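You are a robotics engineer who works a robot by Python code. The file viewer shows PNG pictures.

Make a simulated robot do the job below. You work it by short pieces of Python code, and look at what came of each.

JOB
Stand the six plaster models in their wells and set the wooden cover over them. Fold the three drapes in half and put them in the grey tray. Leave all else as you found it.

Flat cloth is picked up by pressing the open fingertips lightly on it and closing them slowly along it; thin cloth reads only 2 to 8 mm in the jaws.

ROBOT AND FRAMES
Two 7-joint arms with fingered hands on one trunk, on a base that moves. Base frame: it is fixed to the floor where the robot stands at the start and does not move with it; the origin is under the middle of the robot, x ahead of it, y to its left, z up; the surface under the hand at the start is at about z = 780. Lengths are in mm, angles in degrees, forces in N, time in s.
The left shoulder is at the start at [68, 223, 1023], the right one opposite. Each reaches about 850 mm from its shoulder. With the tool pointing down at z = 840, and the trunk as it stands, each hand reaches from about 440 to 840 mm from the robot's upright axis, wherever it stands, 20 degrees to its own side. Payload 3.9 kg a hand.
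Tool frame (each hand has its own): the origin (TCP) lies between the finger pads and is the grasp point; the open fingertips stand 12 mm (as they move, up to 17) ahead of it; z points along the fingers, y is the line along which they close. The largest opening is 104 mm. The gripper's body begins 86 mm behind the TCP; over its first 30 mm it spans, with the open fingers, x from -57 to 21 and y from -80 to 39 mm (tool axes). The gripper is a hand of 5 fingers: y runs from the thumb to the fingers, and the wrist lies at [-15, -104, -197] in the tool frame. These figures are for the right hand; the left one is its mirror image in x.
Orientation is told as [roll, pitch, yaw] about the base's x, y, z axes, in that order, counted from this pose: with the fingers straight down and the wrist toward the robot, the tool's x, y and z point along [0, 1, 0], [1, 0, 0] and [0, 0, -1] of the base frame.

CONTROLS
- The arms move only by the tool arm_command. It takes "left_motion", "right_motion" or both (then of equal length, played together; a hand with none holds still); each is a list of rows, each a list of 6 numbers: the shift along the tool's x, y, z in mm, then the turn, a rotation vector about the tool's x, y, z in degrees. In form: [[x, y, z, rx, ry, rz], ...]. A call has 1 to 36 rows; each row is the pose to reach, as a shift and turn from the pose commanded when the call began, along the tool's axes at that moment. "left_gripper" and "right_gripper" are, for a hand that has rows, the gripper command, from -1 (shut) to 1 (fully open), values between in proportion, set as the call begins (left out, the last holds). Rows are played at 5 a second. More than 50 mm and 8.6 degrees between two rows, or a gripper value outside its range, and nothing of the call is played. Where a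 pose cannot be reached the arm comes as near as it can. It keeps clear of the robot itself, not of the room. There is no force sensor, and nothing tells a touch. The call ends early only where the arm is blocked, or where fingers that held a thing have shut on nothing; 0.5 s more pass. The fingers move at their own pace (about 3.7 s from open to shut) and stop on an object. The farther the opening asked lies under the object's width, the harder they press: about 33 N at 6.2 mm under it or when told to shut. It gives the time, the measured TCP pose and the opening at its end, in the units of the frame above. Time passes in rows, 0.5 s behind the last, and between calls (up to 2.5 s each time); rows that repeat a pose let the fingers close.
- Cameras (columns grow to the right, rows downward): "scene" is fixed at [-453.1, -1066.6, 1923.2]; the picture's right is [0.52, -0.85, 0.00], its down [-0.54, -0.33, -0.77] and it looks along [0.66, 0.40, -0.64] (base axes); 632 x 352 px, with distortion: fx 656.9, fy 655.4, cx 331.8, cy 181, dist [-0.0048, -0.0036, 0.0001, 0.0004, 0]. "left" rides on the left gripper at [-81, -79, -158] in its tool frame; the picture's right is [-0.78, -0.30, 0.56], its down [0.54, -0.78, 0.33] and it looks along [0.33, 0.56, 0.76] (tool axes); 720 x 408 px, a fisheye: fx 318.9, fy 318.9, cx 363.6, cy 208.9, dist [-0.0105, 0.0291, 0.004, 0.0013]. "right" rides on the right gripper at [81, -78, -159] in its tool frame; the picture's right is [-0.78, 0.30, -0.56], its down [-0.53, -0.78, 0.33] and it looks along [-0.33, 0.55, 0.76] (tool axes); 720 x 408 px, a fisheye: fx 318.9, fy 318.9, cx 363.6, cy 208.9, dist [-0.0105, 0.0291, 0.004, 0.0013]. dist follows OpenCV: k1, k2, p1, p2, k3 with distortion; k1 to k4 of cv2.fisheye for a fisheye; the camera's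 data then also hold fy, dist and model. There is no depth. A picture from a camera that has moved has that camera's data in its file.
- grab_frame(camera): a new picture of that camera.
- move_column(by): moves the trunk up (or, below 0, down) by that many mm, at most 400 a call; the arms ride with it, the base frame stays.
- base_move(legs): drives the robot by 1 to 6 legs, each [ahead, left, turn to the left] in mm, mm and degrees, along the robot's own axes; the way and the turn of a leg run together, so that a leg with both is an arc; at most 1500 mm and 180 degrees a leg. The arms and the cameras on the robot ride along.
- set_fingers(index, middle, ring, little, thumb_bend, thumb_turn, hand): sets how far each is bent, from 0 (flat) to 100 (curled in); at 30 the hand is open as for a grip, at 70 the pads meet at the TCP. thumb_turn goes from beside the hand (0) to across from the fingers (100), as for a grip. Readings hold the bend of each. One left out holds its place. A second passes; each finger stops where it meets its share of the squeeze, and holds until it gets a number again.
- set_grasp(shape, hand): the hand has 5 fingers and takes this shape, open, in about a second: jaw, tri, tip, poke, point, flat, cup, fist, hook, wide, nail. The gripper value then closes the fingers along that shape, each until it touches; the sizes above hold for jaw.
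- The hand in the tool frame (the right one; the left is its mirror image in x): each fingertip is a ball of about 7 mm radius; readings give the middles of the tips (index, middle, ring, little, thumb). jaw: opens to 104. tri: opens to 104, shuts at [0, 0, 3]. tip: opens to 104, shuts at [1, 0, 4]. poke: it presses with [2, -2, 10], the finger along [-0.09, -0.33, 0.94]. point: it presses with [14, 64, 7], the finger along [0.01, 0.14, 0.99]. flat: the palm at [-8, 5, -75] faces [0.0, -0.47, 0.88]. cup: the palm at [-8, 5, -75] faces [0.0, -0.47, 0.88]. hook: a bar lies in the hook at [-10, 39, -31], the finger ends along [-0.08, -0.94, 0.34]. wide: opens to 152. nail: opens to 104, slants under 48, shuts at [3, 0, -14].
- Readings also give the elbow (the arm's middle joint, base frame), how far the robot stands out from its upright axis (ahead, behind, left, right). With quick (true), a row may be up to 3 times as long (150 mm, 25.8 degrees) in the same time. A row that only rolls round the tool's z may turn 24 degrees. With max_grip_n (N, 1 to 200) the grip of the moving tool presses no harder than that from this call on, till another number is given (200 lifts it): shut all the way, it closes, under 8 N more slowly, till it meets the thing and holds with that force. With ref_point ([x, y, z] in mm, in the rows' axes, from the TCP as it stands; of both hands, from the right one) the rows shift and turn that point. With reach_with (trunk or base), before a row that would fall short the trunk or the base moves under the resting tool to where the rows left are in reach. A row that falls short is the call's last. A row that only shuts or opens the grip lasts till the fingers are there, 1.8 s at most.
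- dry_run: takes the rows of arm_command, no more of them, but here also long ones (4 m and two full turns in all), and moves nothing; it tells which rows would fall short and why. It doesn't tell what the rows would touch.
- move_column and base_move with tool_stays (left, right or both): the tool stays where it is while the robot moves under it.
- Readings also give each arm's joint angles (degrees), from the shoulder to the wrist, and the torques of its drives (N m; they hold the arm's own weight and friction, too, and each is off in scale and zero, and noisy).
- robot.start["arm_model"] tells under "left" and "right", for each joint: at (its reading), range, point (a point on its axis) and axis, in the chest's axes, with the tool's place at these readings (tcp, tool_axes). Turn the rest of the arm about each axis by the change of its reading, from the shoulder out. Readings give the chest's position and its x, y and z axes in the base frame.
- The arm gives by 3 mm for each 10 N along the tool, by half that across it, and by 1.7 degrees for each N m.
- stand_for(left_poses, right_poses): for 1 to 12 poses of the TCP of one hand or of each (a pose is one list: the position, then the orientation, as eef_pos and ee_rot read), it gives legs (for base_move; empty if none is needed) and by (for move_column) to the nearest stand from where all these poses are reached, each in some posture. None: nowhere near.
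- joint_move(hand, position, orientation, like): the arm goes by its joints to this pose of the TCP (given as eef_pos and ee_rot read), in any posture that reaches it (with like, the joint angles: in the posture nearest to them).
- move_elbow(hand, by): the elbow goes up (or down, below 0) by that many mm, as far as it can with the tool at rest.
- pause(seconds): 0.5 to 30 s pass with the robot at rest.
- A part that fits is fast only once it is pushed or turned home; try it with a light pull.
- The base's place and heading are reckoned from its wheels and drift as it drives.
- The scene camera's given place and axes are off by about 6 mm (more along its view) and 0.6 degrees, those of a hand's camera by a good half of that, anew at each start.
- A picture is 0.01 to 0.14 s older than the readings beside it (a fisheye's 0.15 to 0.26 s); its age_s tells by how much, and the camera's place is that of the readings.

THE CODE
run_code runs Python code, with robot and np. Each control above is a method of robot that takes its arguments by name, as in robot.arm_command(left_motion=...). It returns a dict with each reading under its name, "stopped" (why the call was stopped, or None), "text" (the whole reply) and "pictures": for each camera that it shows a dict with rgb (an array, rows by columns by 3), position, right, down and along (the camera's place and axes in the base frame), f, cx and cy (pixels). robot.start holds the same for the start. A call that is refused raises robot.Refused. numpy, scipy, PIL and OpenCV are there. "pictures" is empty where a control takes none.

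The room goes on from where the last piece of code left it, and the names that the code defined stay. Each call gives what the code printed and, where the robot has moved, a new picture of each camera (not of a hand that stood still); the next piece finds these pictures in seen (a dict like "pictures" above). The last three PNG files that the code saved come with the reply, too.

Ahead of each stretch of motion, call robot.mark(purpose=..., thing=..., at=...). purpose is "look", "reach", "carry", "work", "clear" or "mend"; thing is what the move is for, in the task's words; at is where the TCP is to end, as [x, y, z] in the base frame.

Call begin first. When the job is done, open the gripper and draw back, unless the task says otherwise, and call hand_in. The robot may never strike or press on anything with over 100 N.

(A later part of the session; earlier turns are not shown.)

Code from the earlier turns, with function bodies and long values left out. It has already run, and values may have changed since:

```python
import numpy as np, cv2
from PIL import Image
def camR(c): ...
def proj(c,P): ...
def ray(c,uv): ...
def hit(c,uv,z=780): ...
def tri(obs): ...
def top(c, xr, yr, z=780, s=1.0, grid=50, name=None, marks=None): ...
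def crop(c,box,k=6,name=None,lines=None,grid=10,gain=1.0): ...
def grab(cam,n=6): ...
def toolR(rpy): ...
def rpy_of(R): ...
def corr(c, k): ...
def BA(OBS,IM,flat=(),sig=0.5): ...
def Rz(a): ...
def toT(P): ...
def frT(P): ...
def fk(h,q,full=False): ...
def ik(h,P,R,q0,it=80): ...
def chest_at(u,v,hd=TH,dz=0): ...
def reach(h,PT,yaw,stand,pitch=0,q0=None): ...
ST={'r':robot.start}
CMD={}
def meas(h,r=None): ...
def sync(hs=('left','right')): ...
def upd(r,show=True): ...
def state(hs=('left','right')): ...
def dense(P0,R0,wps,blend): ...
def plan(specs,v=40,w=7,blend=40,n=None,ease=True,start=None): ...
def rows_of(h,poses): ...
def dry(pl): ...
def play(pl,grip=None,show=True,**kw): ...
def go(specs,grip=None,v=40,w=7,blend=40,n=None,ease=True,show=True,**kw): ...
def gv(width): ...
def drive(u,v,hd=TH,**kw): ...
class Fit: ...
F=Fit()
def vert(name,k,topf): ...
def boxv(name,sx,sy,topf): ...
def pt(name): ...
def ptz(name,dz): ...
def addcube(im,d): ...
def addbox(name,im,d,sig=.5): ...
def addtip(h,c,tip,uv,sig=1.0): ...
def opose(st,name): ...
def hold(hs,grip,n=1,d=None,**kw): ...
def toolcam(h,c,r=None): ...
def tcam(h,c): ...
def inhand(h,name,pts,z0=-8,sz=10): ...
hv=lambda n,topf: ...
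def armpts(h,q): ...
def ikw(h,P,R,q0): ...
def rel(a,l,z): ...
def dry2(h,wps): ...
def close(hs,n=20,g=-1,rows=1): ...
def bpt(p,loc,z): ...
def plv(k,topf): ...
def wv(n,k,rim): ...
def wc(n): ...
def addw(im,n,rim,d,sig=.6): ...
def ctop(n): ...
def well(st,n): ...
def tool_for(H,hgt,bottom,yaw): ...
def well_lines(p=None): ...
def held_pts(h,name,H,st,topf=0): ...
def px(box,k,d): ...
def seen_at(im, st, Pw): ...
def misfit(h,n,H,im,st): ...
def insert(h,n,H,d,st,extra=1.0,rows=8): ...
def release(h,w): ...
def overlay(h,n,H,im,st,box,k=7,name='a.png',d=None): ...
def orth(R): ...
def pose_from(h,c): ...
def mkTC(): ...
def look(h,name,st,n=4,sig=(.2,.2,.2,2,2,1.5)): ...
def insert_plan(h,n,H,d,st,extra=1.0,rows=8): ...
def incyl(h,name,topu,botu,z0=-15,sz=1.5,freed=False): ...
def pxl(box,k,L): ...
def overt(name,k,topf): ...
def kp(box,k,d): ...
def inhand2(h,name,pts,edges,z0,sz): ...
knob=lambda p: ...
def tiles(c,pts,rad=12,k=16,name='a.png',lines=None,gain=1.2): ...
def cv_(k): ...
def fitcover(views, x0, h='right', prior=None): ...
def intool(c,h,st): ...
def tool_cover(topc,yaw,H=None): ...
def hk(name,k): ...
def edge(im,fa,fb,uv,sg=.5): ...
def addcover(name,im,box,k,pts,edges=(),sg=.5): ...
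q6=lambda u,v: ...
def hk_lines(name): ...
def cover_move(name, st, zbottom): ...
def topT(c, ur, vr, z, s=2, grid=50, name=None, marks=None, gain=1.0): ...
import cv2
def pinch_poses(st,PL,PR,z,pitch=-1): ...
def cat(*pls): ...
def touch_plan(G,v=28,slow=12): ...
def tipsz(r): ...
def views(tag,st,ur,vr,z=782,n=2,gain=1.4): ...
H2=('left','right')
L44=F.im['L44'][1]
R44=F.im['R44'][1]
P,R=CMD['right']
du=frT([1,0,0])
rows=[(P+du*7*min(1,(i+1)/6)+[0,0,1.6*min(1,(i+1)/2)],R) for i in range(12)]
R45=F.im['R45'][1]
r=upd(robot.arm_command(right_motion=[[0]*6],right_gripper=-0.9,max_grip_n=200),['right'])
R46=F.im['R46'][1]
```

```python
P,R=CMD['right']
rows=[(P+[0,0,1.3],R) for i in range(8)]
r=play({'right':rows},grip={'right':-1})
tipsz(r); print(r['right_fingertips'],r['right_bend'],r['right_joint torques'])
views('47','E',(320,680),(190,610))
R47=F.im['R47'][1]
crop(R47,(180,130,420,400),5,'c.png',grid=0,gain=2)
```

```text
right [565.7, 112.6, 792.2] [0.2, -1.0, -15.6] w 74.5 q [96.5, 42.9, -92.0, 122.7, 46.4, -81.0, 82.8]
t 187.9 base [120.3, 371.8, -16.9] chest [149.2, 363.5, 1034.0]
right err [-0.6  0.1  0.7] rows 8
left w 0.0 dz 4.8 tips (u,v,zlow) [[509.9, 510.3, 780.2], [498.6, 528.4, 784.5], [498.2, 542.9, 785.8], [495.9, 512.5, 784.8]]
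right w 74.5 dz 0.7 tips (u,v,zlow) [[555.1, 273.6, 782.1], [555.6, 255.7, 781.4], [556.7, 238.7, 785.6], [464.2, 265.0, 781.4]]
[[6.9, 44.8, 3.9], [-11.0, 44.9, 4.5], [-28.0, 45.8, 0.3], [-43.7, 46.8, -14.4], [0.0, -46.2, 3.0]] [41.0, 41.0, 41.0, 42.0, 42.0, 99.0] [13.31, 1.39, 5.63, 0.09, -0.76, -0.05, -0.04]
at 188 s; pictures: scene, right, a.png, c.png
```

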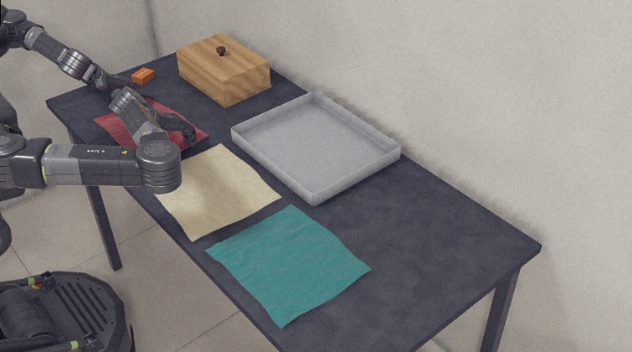

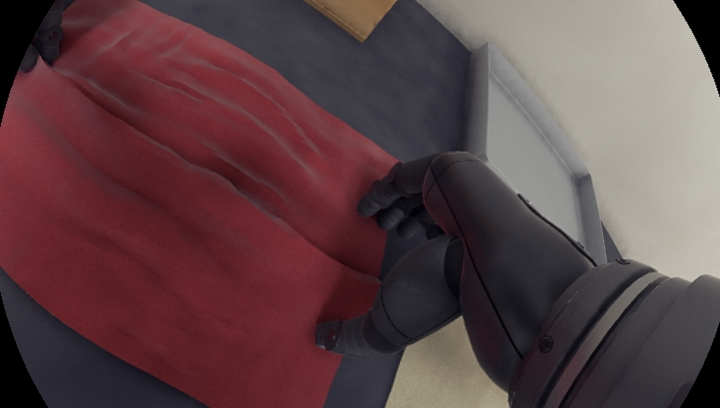

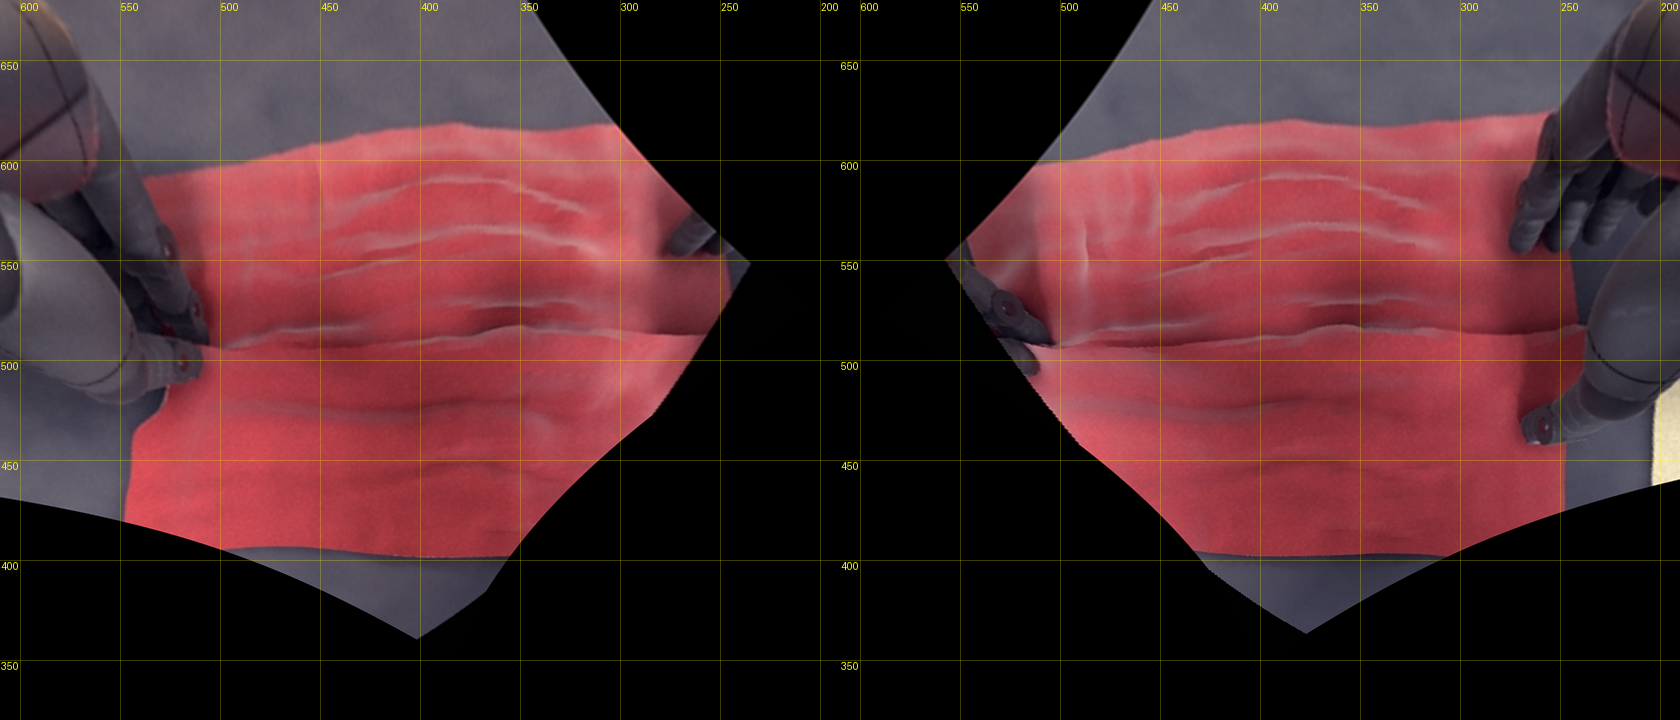

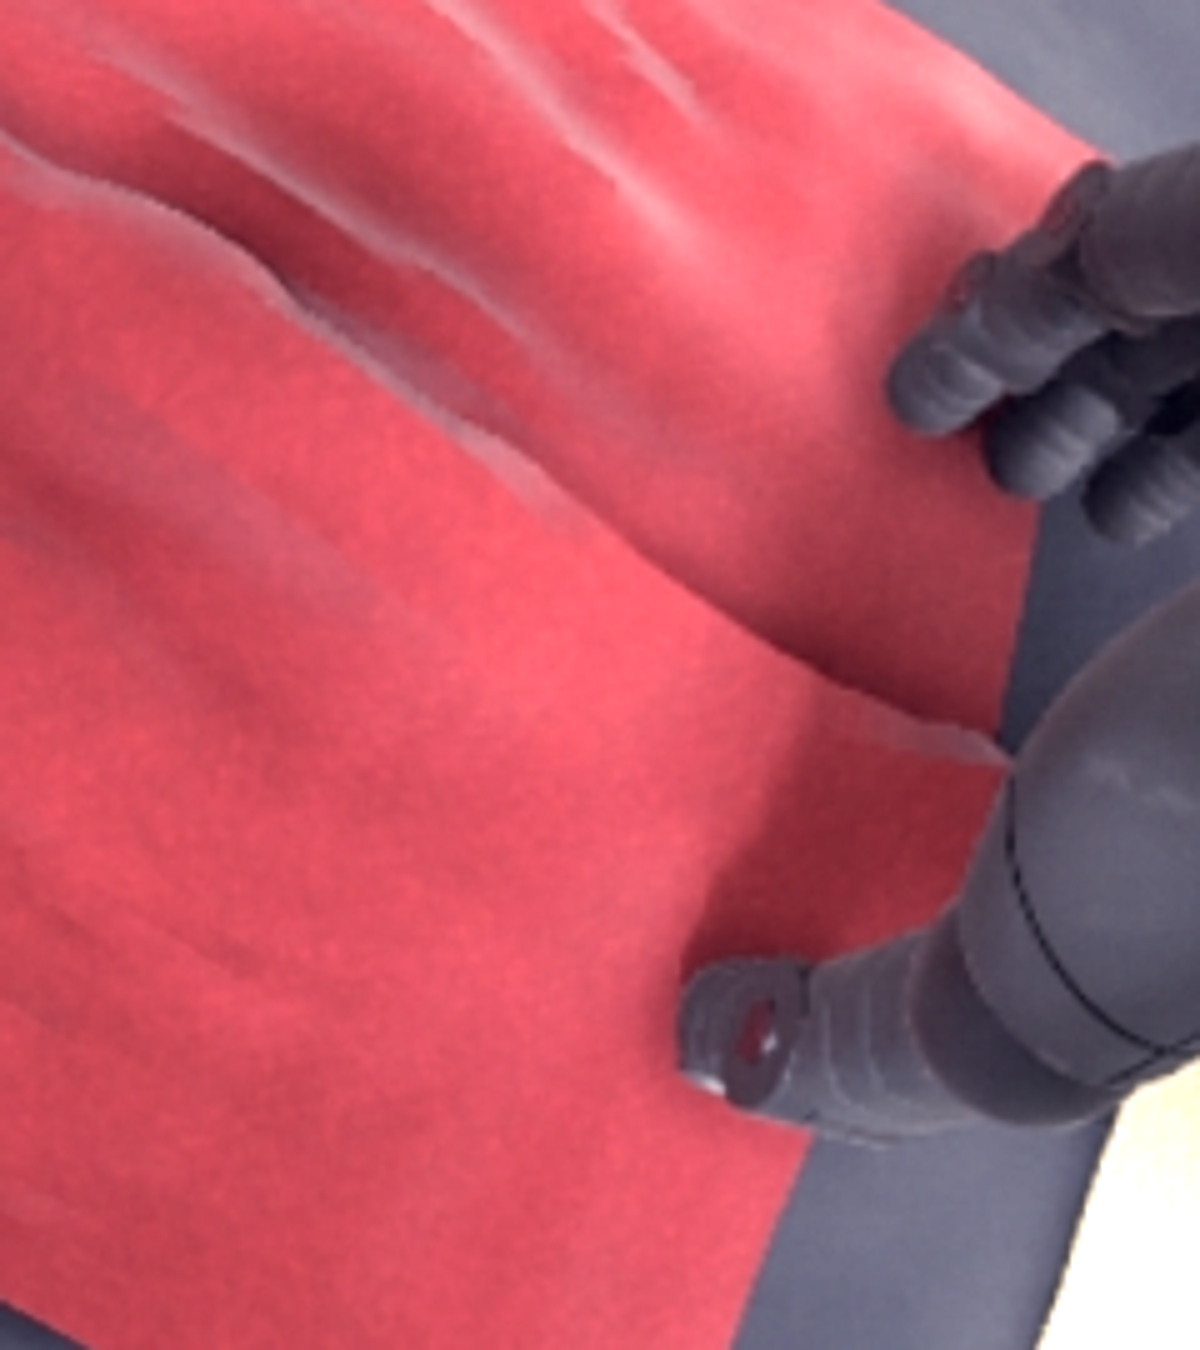

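```python
P,R=CMD['right']
r=play({'right':[(P-[0,0,0.4],R)]*2},grip={'right':gv(84)}); tipsz(r)
r=play({'right':[CMD['right']]*16},grip={'right':-1},max_grip_n=30)
tipsz(r); print(r['right_fingertips'],r['right_bend'],r['right_joint torques'])
views('48','E',(320,680),(190,610))
R48=F.im['R48'][1]
crop(R48,(180,130,420,400),5,'c.png',grid=0,gain=2)
```

```text
right [565.6, 112.2, 792.0] [0.1, -1.1, -15.6] w 85.5 q [96.5, 43.0, -92.0, 122.8, 46.2, -81.0, 82.8]
t 191.6 base [120.3, 371.8, -16.9] chest [149.2, 363.4, 1034.0]
right err [-0.7 -0.3  0.9] rows 2
left w 0.0 dz 4.8 tips (u,v,zlow) [[509.9, 510.2, 780.2], [498.7, 528.3, 784.5], [498.2, 542.8, 785.8], [496.0, 512.4, 784.8]]
right w 85.5 dz 0.9 tips (u,v,zlow) [[558.4, 272.4, 782.3], [559.4, 255.6, 782.2], [560.1, 238.4, 785.9], [459.0, 264.0, 780.2]]
right [565.5, 113.6, 793.6] [0.2, -1.2, -15.4] w 0.0 q [96.6, 42.9, -91.9, 122.8, 46.3, -80.9, 82.8]
t 198.2 base [120.3, 371.8, -16.9] chest [148.8, 363.8, 1034.0]
right err [-0.8  1.1  2.5] rows 16
left w 0.0 dz 4.8 tips (u,v,zlow) [[509.8, 510.3, 780.2], [498.5, 528.4, 784.5], [498.1, 542.9, 785.8], [495.8, 512.5, 784.8]]
right w 0.0 dz 2.5 tips (u,v,zlow) [[508.8, 273.0, 783.8], [510.3, 259.4, 783.8], [510.6, 238.8, 787.0], [496.6, 265.9, 784.9]]
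[[6.3, -1.0, 2.8], [-7.4, 0.2, 2.8], [-27.9, 0.1, -0.5], [-42.9, 2.2, -12.6], [-0.5, -13.4, 1.4]] [71.0, 72.0, 72.0, 72.0, 63.0, 100.0] [12.11, 1.77, 4.62, -0.75, -0.73, -0.37, -0.07]
at 198 s; pictures: scene, right, a.png, c.png
```

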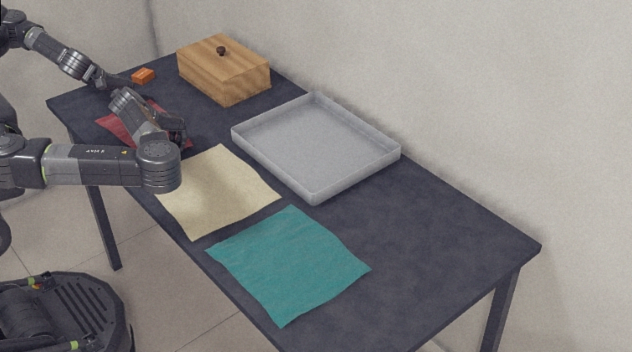

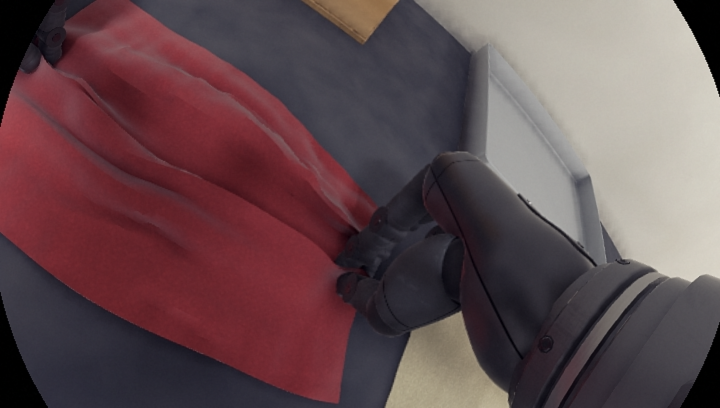

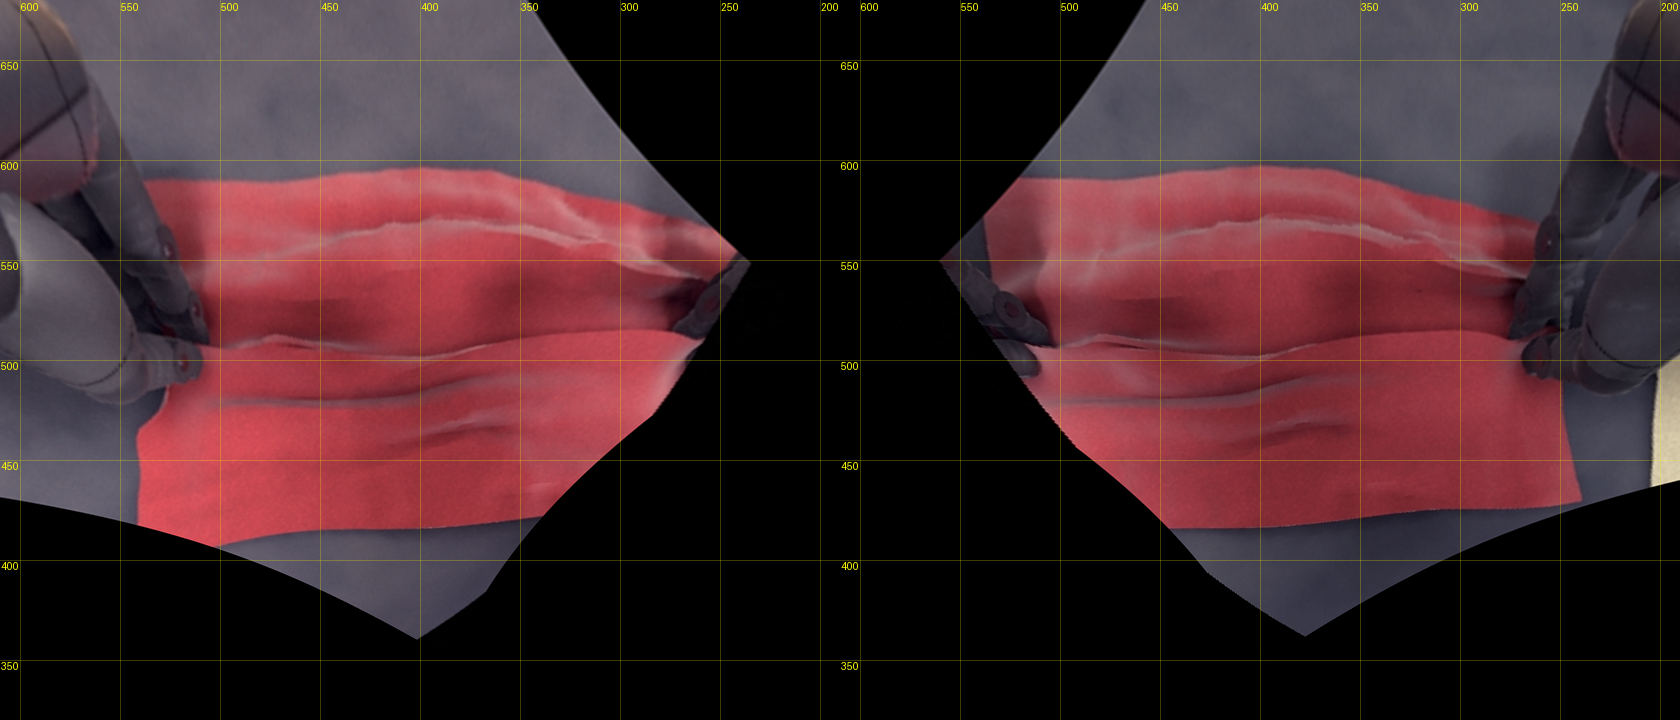

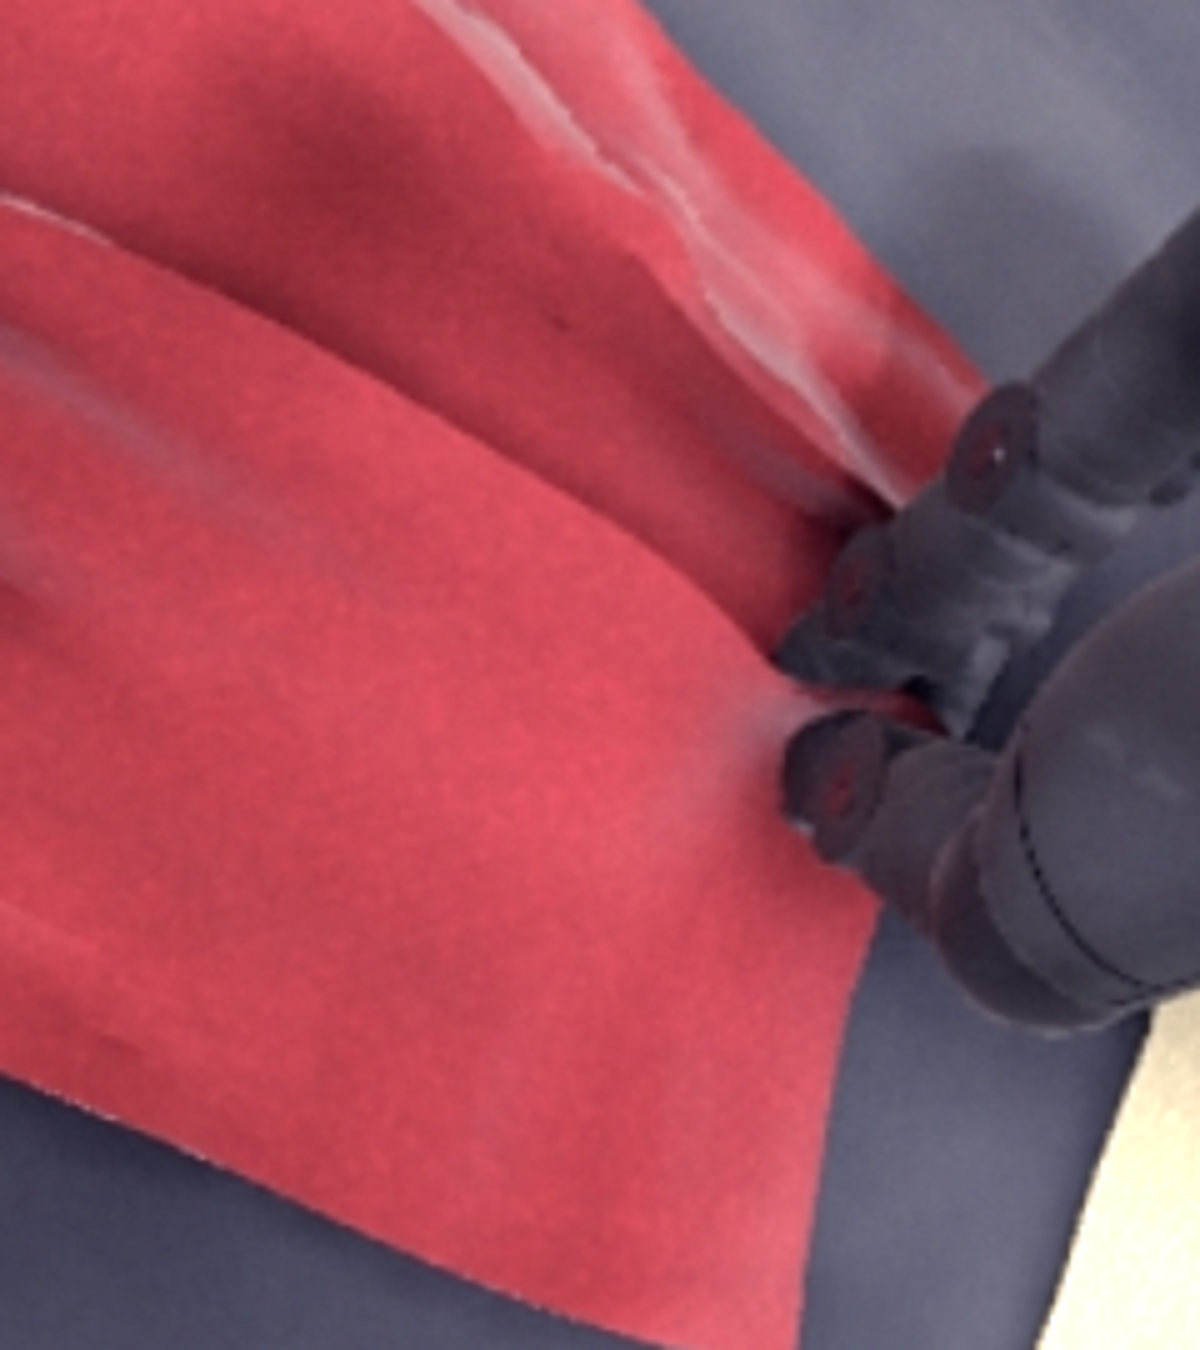

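```python
sync()
tg={h:np.r_[CMD[h][0][:2],860] for h in H2}
robot.mark(purpose='work',thing='red drape',at=np.round(tg['right'],1).tolist())
r=go({h:[(tg[h],CMD[h][1])] for h in H2},v=10)
tipsz(r); print([r[h+'_fingertips'] for h in H2])
L49=look('left','L49','E',2); R49=look('right','R49','E',2); S49=grab('scene',3)
crop(S49,(60,70,240,200),7,'a.png',grid=0,gain=1.3)
```

```text
left [626.1, 356.0, 855.9] [0.1, -1.1, -15.4] w 0.0 q [103.5, 44.6, -86.8, 126.4, 55.9, -88.2, 82.8]
right [566.6, 112.7, 857.8] [0.1, -1.1, -15.5] w 0.0 q [103.8, 42.9, -87.0, 123.2, 56.4, -85.5, 79.7]
t 200.3 base [120.3, 371.8, -16.9] chest [150.6, 362.9, 1033.8]
left err [-0.3 -0.1 -4.1] rows 9
right err [ 1.3 -0.7 -2.2] rows 9
left w 0.0 dz -4.1 tips (u,v,zlow) [[509.3, 510.1, 842.6], [496.9, 528.2, 847.3], [497.6, 542.6, 848.3], [495.4, 512.3, 847.3]]
right w 0.0 dz -2.2 tips (u,v,zlow) [[510.1, 272.5, 848.0], [511.6, 258.8, 848.0], [511.9, 238.3, 851.3], [500.5, 266.1, 849.8]]
[[[-6.5, 10.7, 6.5], [11.9, -1.2, 1.6], [26.3, -0.2, 0.6], [43.2, 1.7, -12.1], [-4.0, -3.1, 1.5]], [[6.3, -1.0, 2.8], [-7.4, 0.2, 2.8], [-27.9, 0.1, -0.5], [-42.9, 2.2, -12.6], [0.1, -10.7, 0.8]]]
at 200 s; pictures: scene, right, left, a.png
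```

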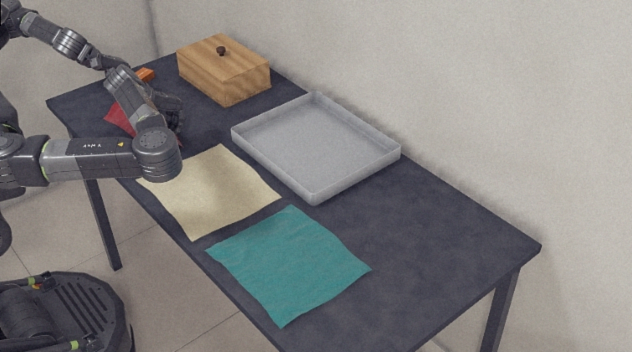

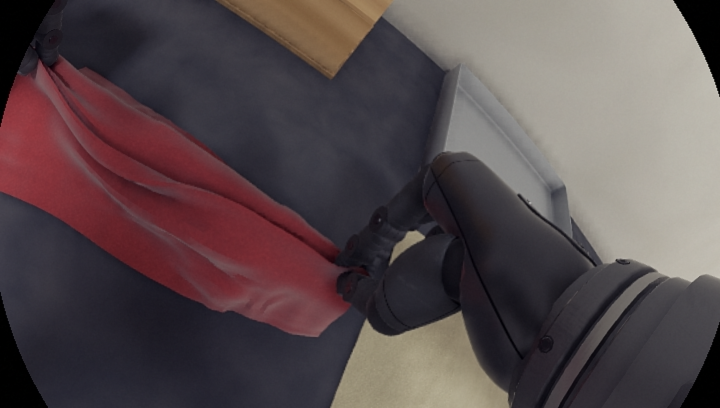

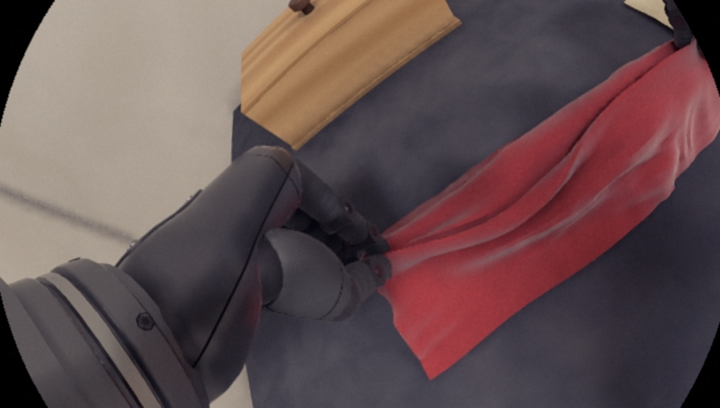

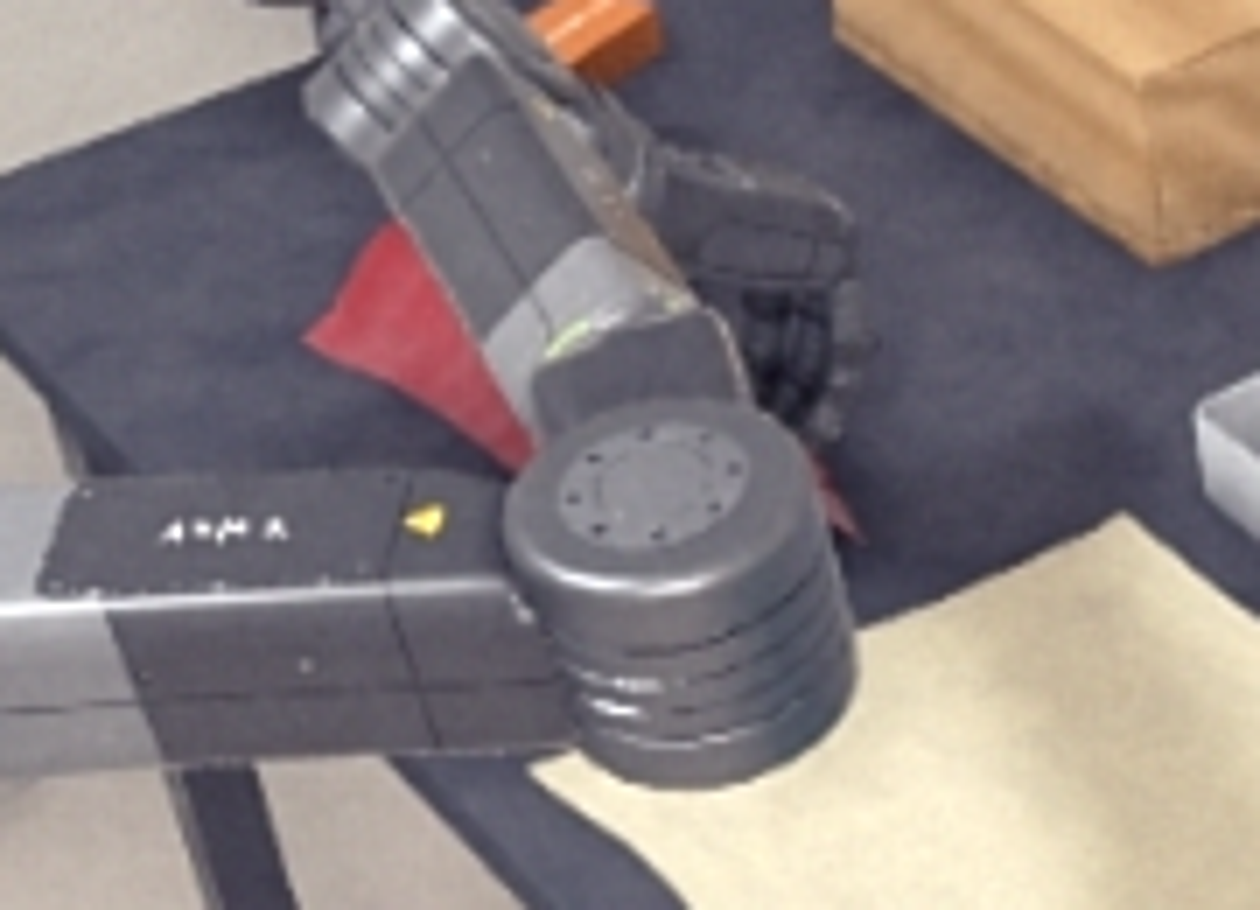

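```python
sync()
hd=ST['r']['robot x, y, heading'][2]
tg={'left':rel(520,126,950),'right':rel(520,-126,950)}
print([toT(CMD[h][0]) for h in H2],[toT(tg[h]) for h in H2])
robot.mark(purpose='work',thing='red drape',at=np.round(tg['right'],1).tolist())
pl=plan({h:[(CMD[h][0]+[0,0,45],CMD[h][1]),(tg[h],[0,-8,hd])] for h in H2},v=15,w=3,blend=20); print(dry(pl))
r=play(pl)
L50=look('left','L50','E',2); R50=look('right','R50','E',2); S50=grab('scene',3)
crop(L50,(340,0,720,408),3,'b.png',grid=0,gain=1.5); crop(R50,(0,0,400,408),3,'c.png',grid=0,gain=1.7)
crop(S50,(60,50,240,200),7,'a.png',grid=0,gain=1.3)
```

```text
[array([494.6, 523.4, 855.7]), array([508.7, 273.3, 857.9])] [array([526.1, 517.6, 950. ]), array([526.6, 265.6, 950. ])]
every row is in reach
left fingertips at the last pose, as now bent (base frame): [[663.0, 331.0, 945.0], [658.0, 352.0, 948.0], [663.0, 367.0, 950.0], [668.0, 382.0, 962.0], [651.0, 338.0, 948.0]]
right fingertips at the last pose, as now bent (base frame): [[582.0, 106.0, 947.0], [581.0, 93.0, 947.0], [573.0, 73.0, 950.0], [569.0, 59.0, 963.0], [570.0, 103.0, 947.0]]
left [655.5, 340.6, 950.1] [-0.2, -8.1, -16.7] w 0.0 q [112.0, 42.5, -81.1, 120.9, 60.7, -89.9, 76.5]
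right [581.1, 99.7, 950.0] [-0.2, -7.8, -16.9] w 0.0 q [112.4, 42.9, -81.5, 121.1, 61.2, -89.9, 76.3]
t 202.6 base [120.3, 371.8, -16.9] chest [150.3, 362.9, 1034.4]
left err [ 1.  -0.6  0.1] rows 9
right err [-0.1 -0.4  0. ] rows 9
at 203 s; pictures: scene, right, left, b.png, c.png, a.png
```

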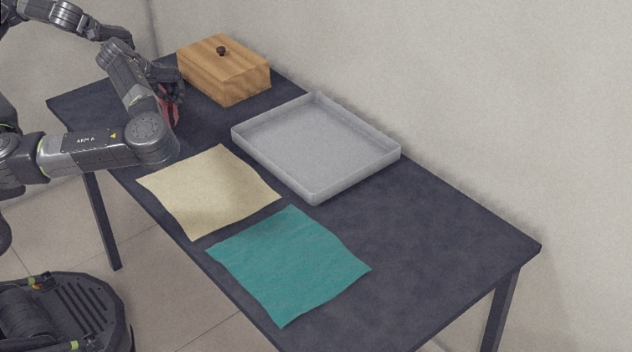

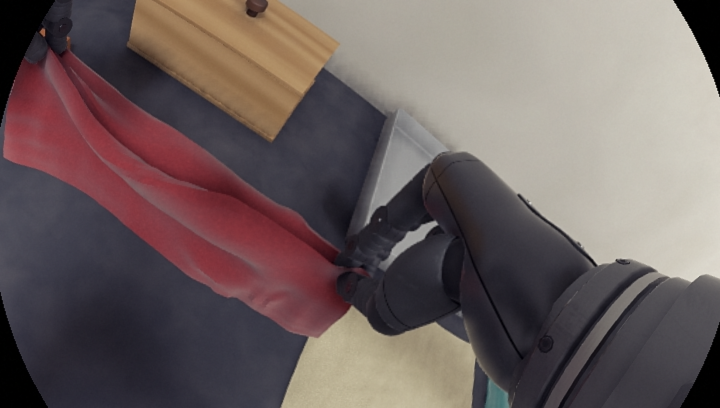

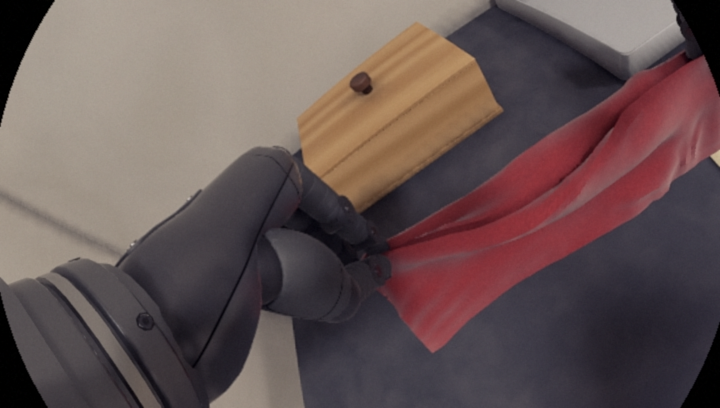

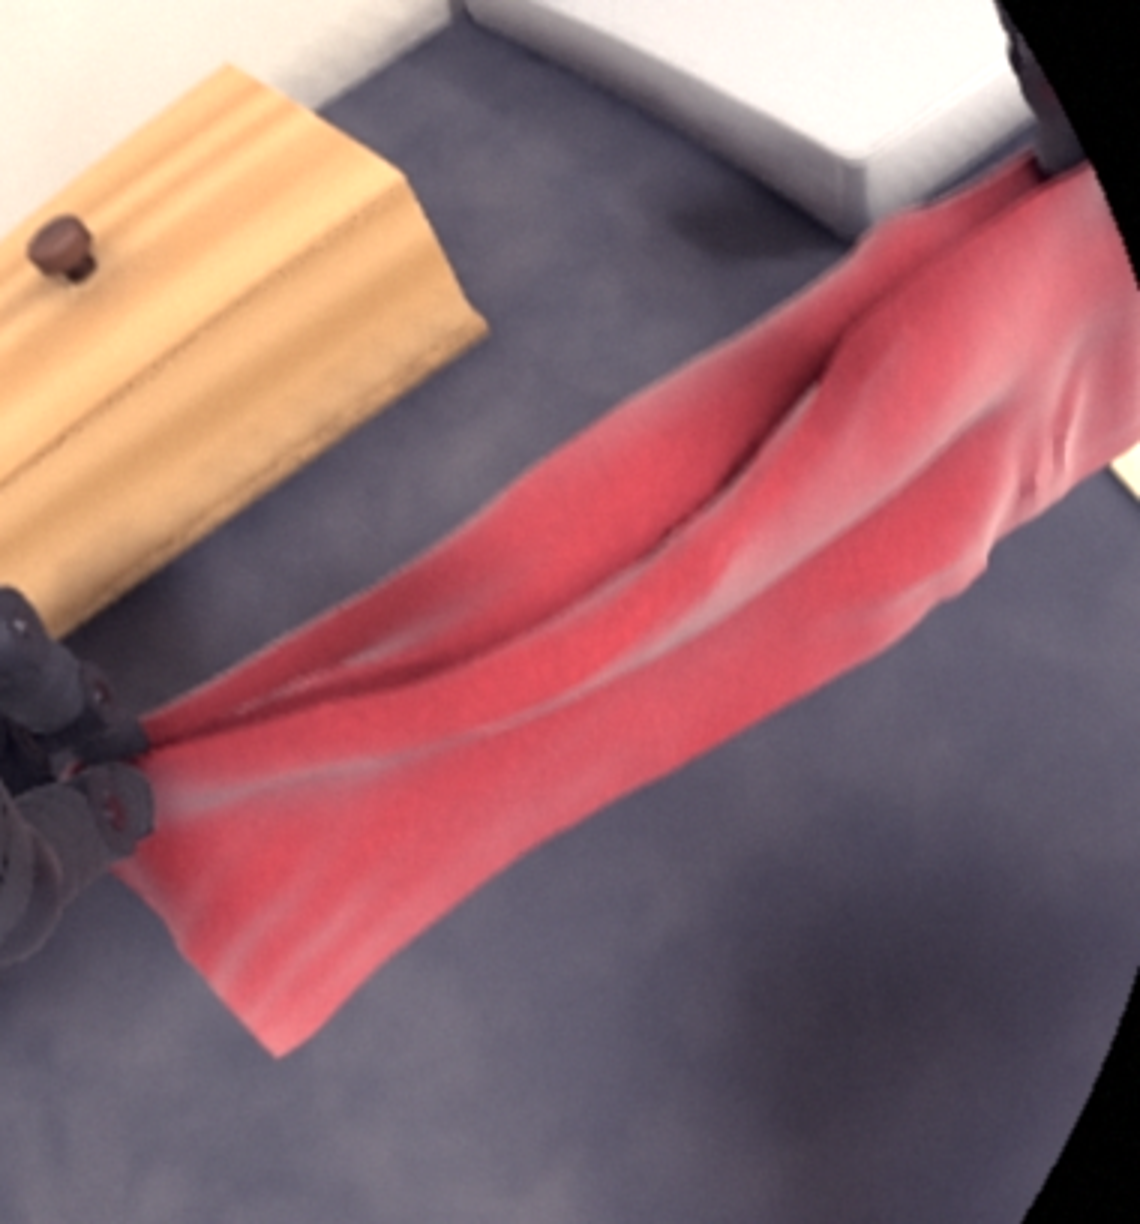

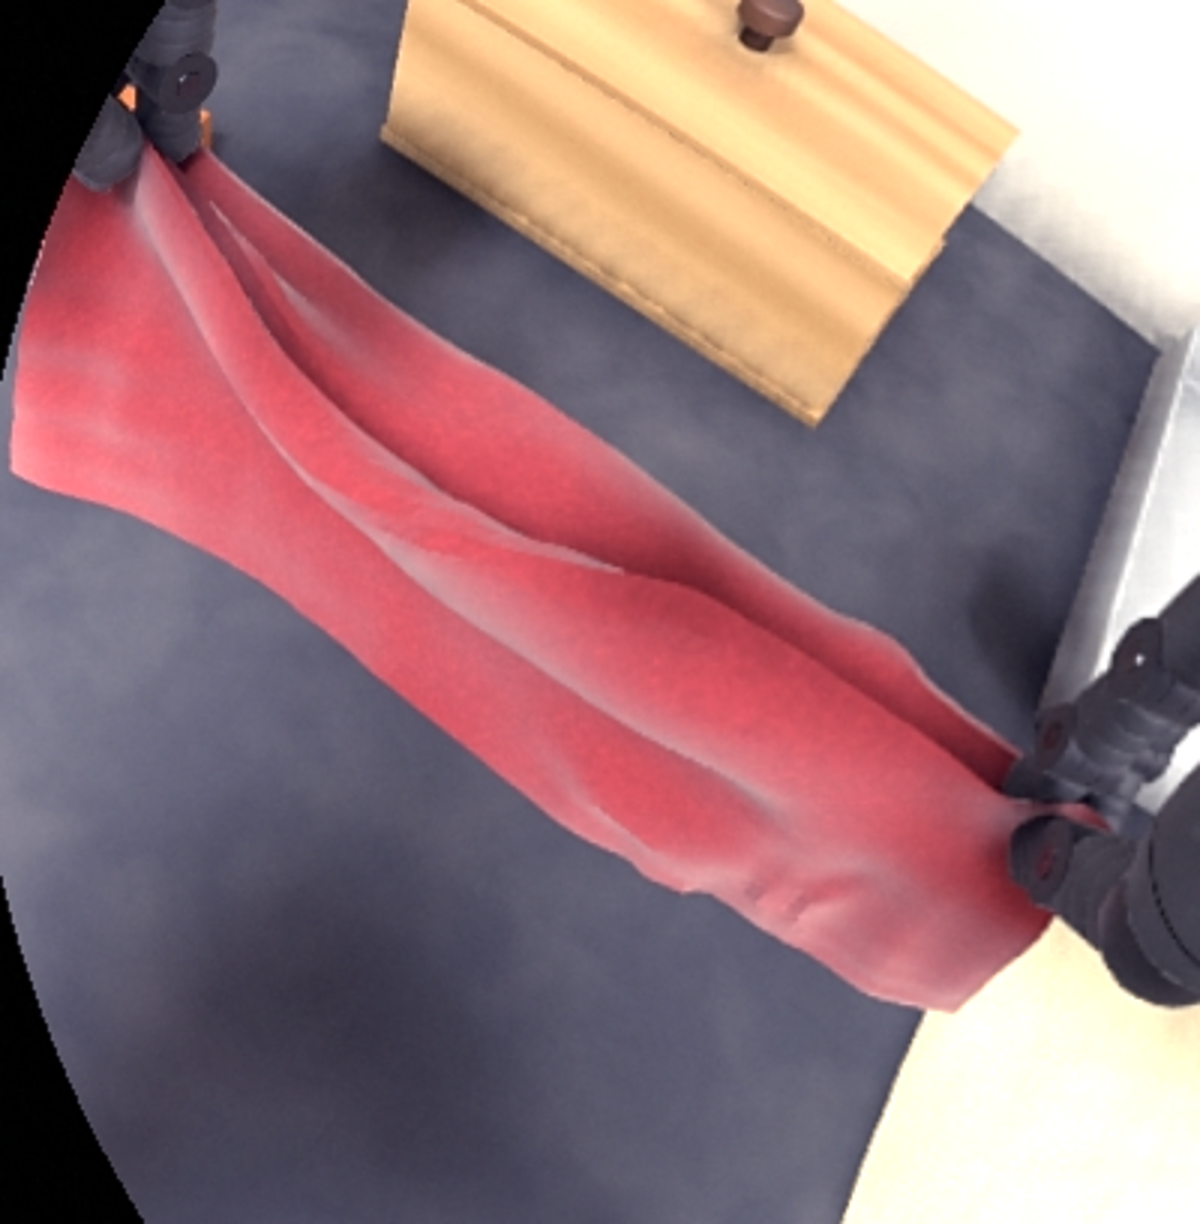

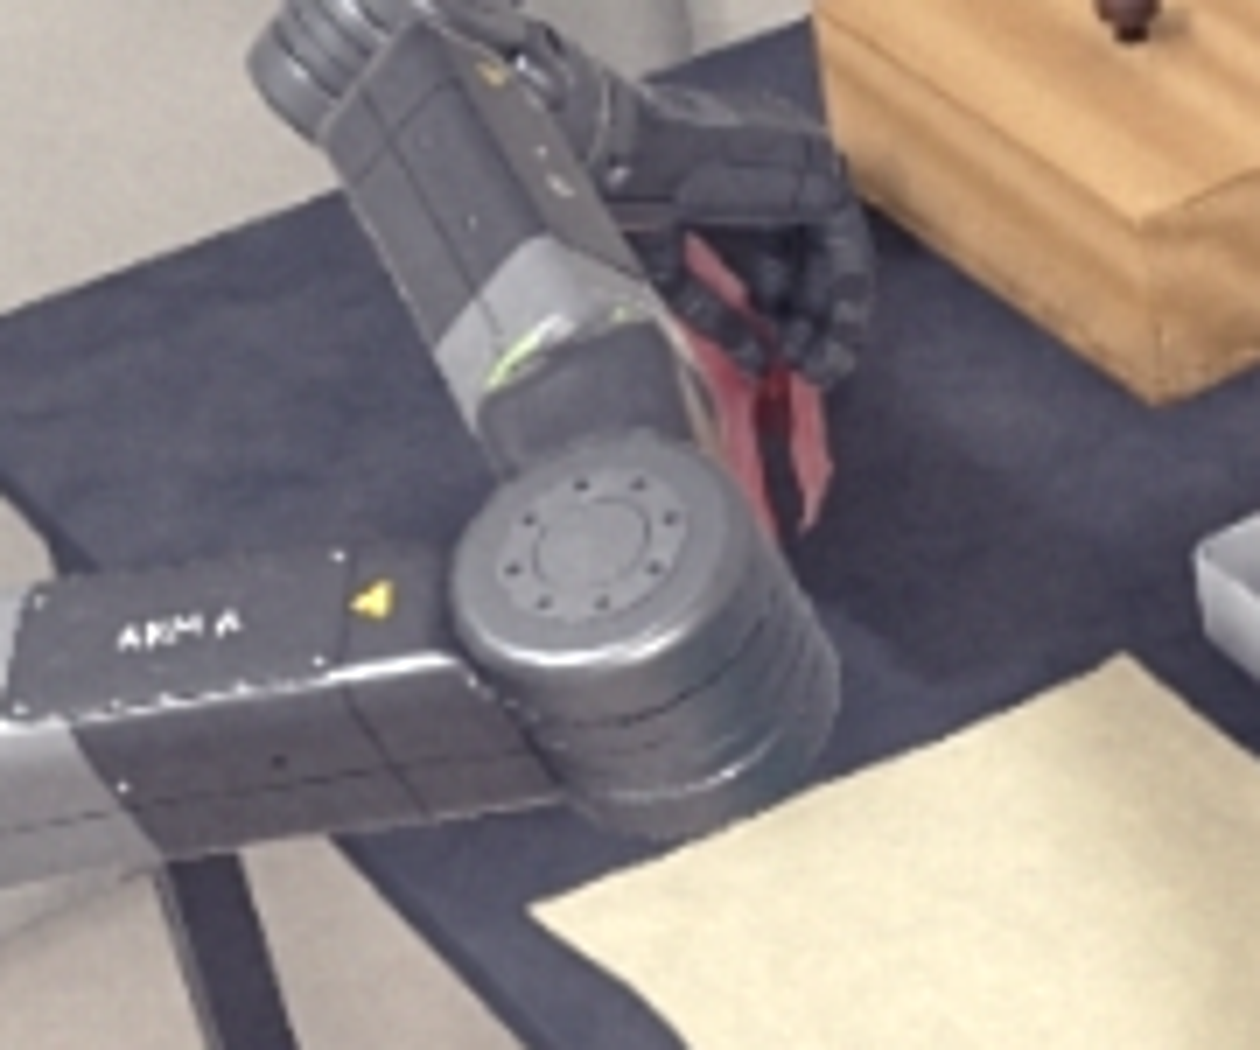

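```python
cL=F.cam('L50'); cR=F.cam('R50')
def tri2(a,b,cL=None,cR=None):
    cs=[cL or F.cam('L50'),cR or F.cam('R50')]; A=np.zeros((3,3)); bb=np.zeros(3); ds=[]
    for c,uv in zip(cs,(a,b)):
        d=ray(c,uv)[0]; d=d/np.linalg.norm(d); M=np.eye(3)-np.outer(d,d); A+=M; bb+=M@c['position']; ds.append((M,c['position']))
    X=np.linalg.solve(A,bb); return toT(X),round(float(np.linalg.norm(ds[0][0]@(X-ds[0][1]))*2),1)
lb=(340,0,720,408); rb=(0,0,400,408)
for nm,a,b in [('NL corner',(278,1057),(12,470)),('kink near edge',(985,565),(690,892)),('far ridge bump',(880,222),(880,635)),('near ridge end',(820,385),(680,582))]:
    print(nm,tri2(pxl(lb,3,[a])[0],pxl(rb,3,[b])[0]))
print([toT(F.w_of('E',meas(h)[0])) for h in H2], toT(cL['position']),toT(cR['position']))
# rectified pair, looking at the hanging cloth
def rect(c,Rv,f=500,W=1300,Hh=520,gain=1.5):
    x,y=np.meshgrid(np.arange(W)-W/2,np.arange(Hh)-Hh/2); D=np.stack([x.ravel()/f,y.ravel()/f,np.ones(x.size)],1)@Rv
    uv=proj(c,c['position']+D*200).astype(np.float32)
    return cv2.remap(np.clip(c['rgb']*gain,0,255).astype(np.uint8),uv[:,0].reshape(x.shape),uv[:,1].reshape(x.shape),cv2.INTER_CUBIC)
ex=cR['position']-cL['position']; B=np.linalg.norm(ex); ex/=B; ez=frT([0.42,0,-0.9]); ez-=ex*(ez@ex); ez/=np.linalg.norm(ez); Rv=np.array([ex,np.cross(ez,ex),ez])
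a,b=rect(cL,Rv),rect(cR,Rv); Image.fromarray(np.vstack([a,b])).save('a.png'); print(B)
```

```text
NL corner (array([492.9, 530.4, 848.9]), 0.5)
kink near edge (array([502.4, 306.2, 860.8]), 0.7)
far ridge bump (array([548.1, 304.8, 938.2]), 0.9)
near ridge end (array([527.9, 345.9, 939.5]), 4.6)
[array([530.6, 510.1, 950. ]), array([528.6, 257.7, 949.9])] [ 433.2  433.5 1094.3] [ 428.8  337.7 1099.6]
95.9944006144337
at 203 s; pictures: a.png
```

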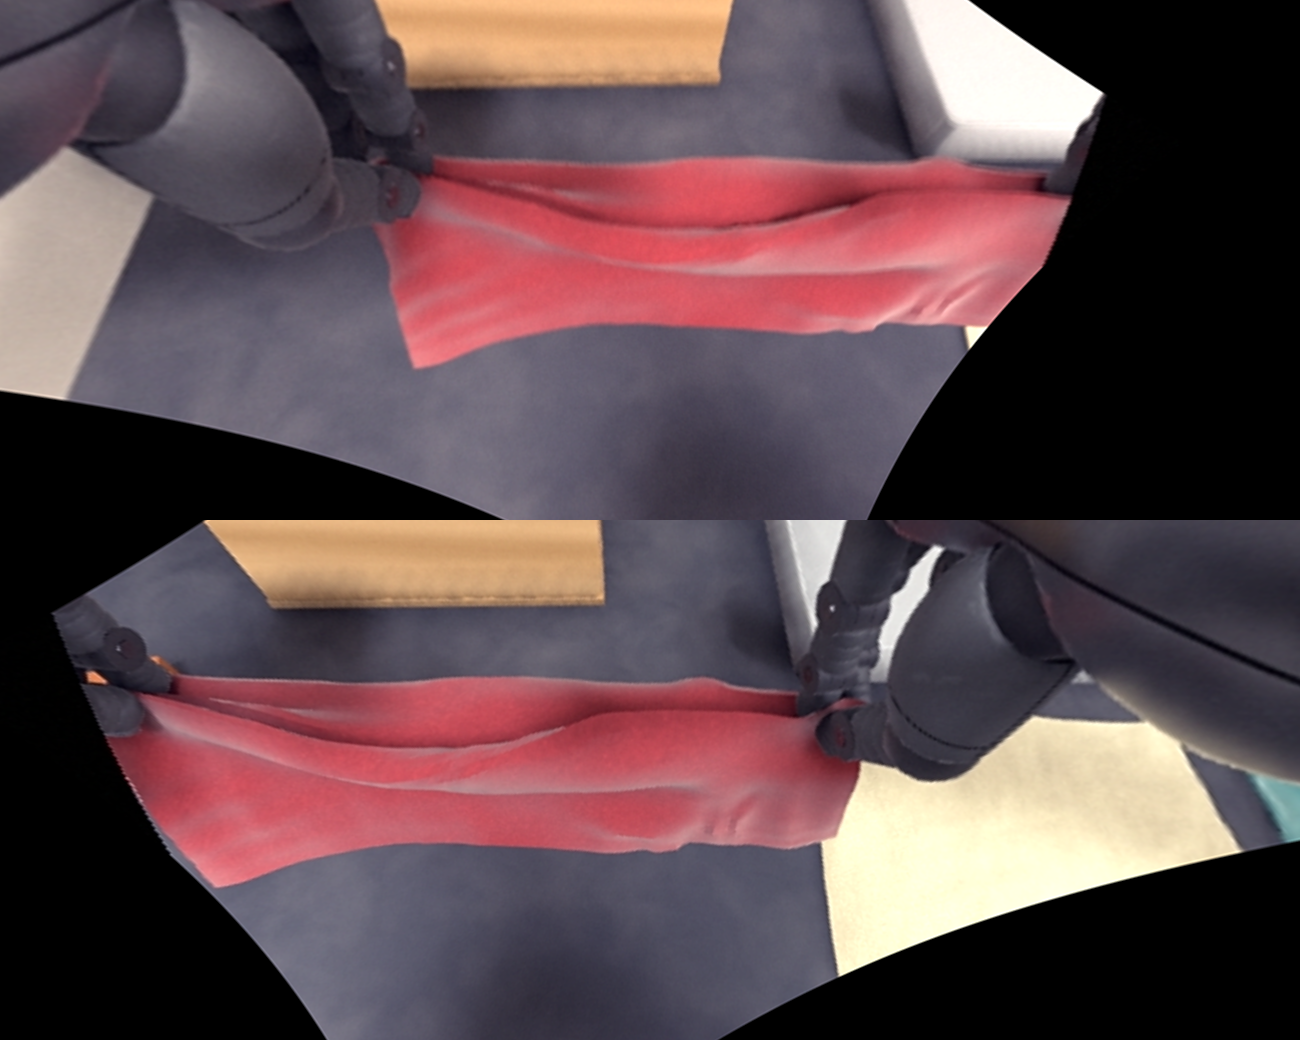

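```python
robot.mark(purpose='carry',thing='red drape',at=np.round(frT([880,-119,935]),1).tolist())
r=drive(115,13); state()
F.add_stand('F',ST['r']['robot x, y, heading'],(10,10,.8),F.p['stE'].copy()); CUR='F'
L51=look('left','L51','F',2); R51=look('right','R51','F',2); S51=grab('scene',3); F.add_im('S51','scene',S51,'0')
ims=[topT(F.cam(n),(620,1020),(-230,240),820,1.8,gain=1.0) for n in ('L51','R51')]
W=Image.new('RGB',(ims[0].width*2,ims[0].height)); [W.paste(im,(im.width*i,0)) for i,im in enumerate(ims)]; W.save('a.png')
crop(S51,(120,60,330,220),6,'b.png',grid=0,gain=1.3)
```

```text
left [655.0, -49.2, 949.5] [-0.2, -8.1, -16.6] w 0.0 q [111.9, 42.5, -81.1, 121.0, 60.6, -89.9, 76.6]
right [580.9, -290.3, 949.8] [-0.2, -7.8, -16.8] w 0.0 q [112.4, 42.9, -81.5, 121.1, 61.2, -89.9, 76.3]
t 206.2 base [120.3, -18.7, -16.7] chest [150.1, -27.3, 1034.5]
base in table frame [120.5  17.3   0. ]
left [655.0, -49.2, 949.5] [-0.2, -8.1, -16.6] w 0.0 q [111.9, 42.5, -81.1, 121.0, 60.6, -89.9, 76.6]
right [580.9, -290.3, 949.8] [-0.2, -7.8, -16.8] w 0.0 q [112.4, 42.9, -81.5, 121.1, 61.2, -89.9, 76.3]
t 206.2 base [120.3, -18.7, -16.7] chest [150.1, -27.3, 1034.5]
at 207 s; pictures: scene, right, left, a.png, b.png
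```

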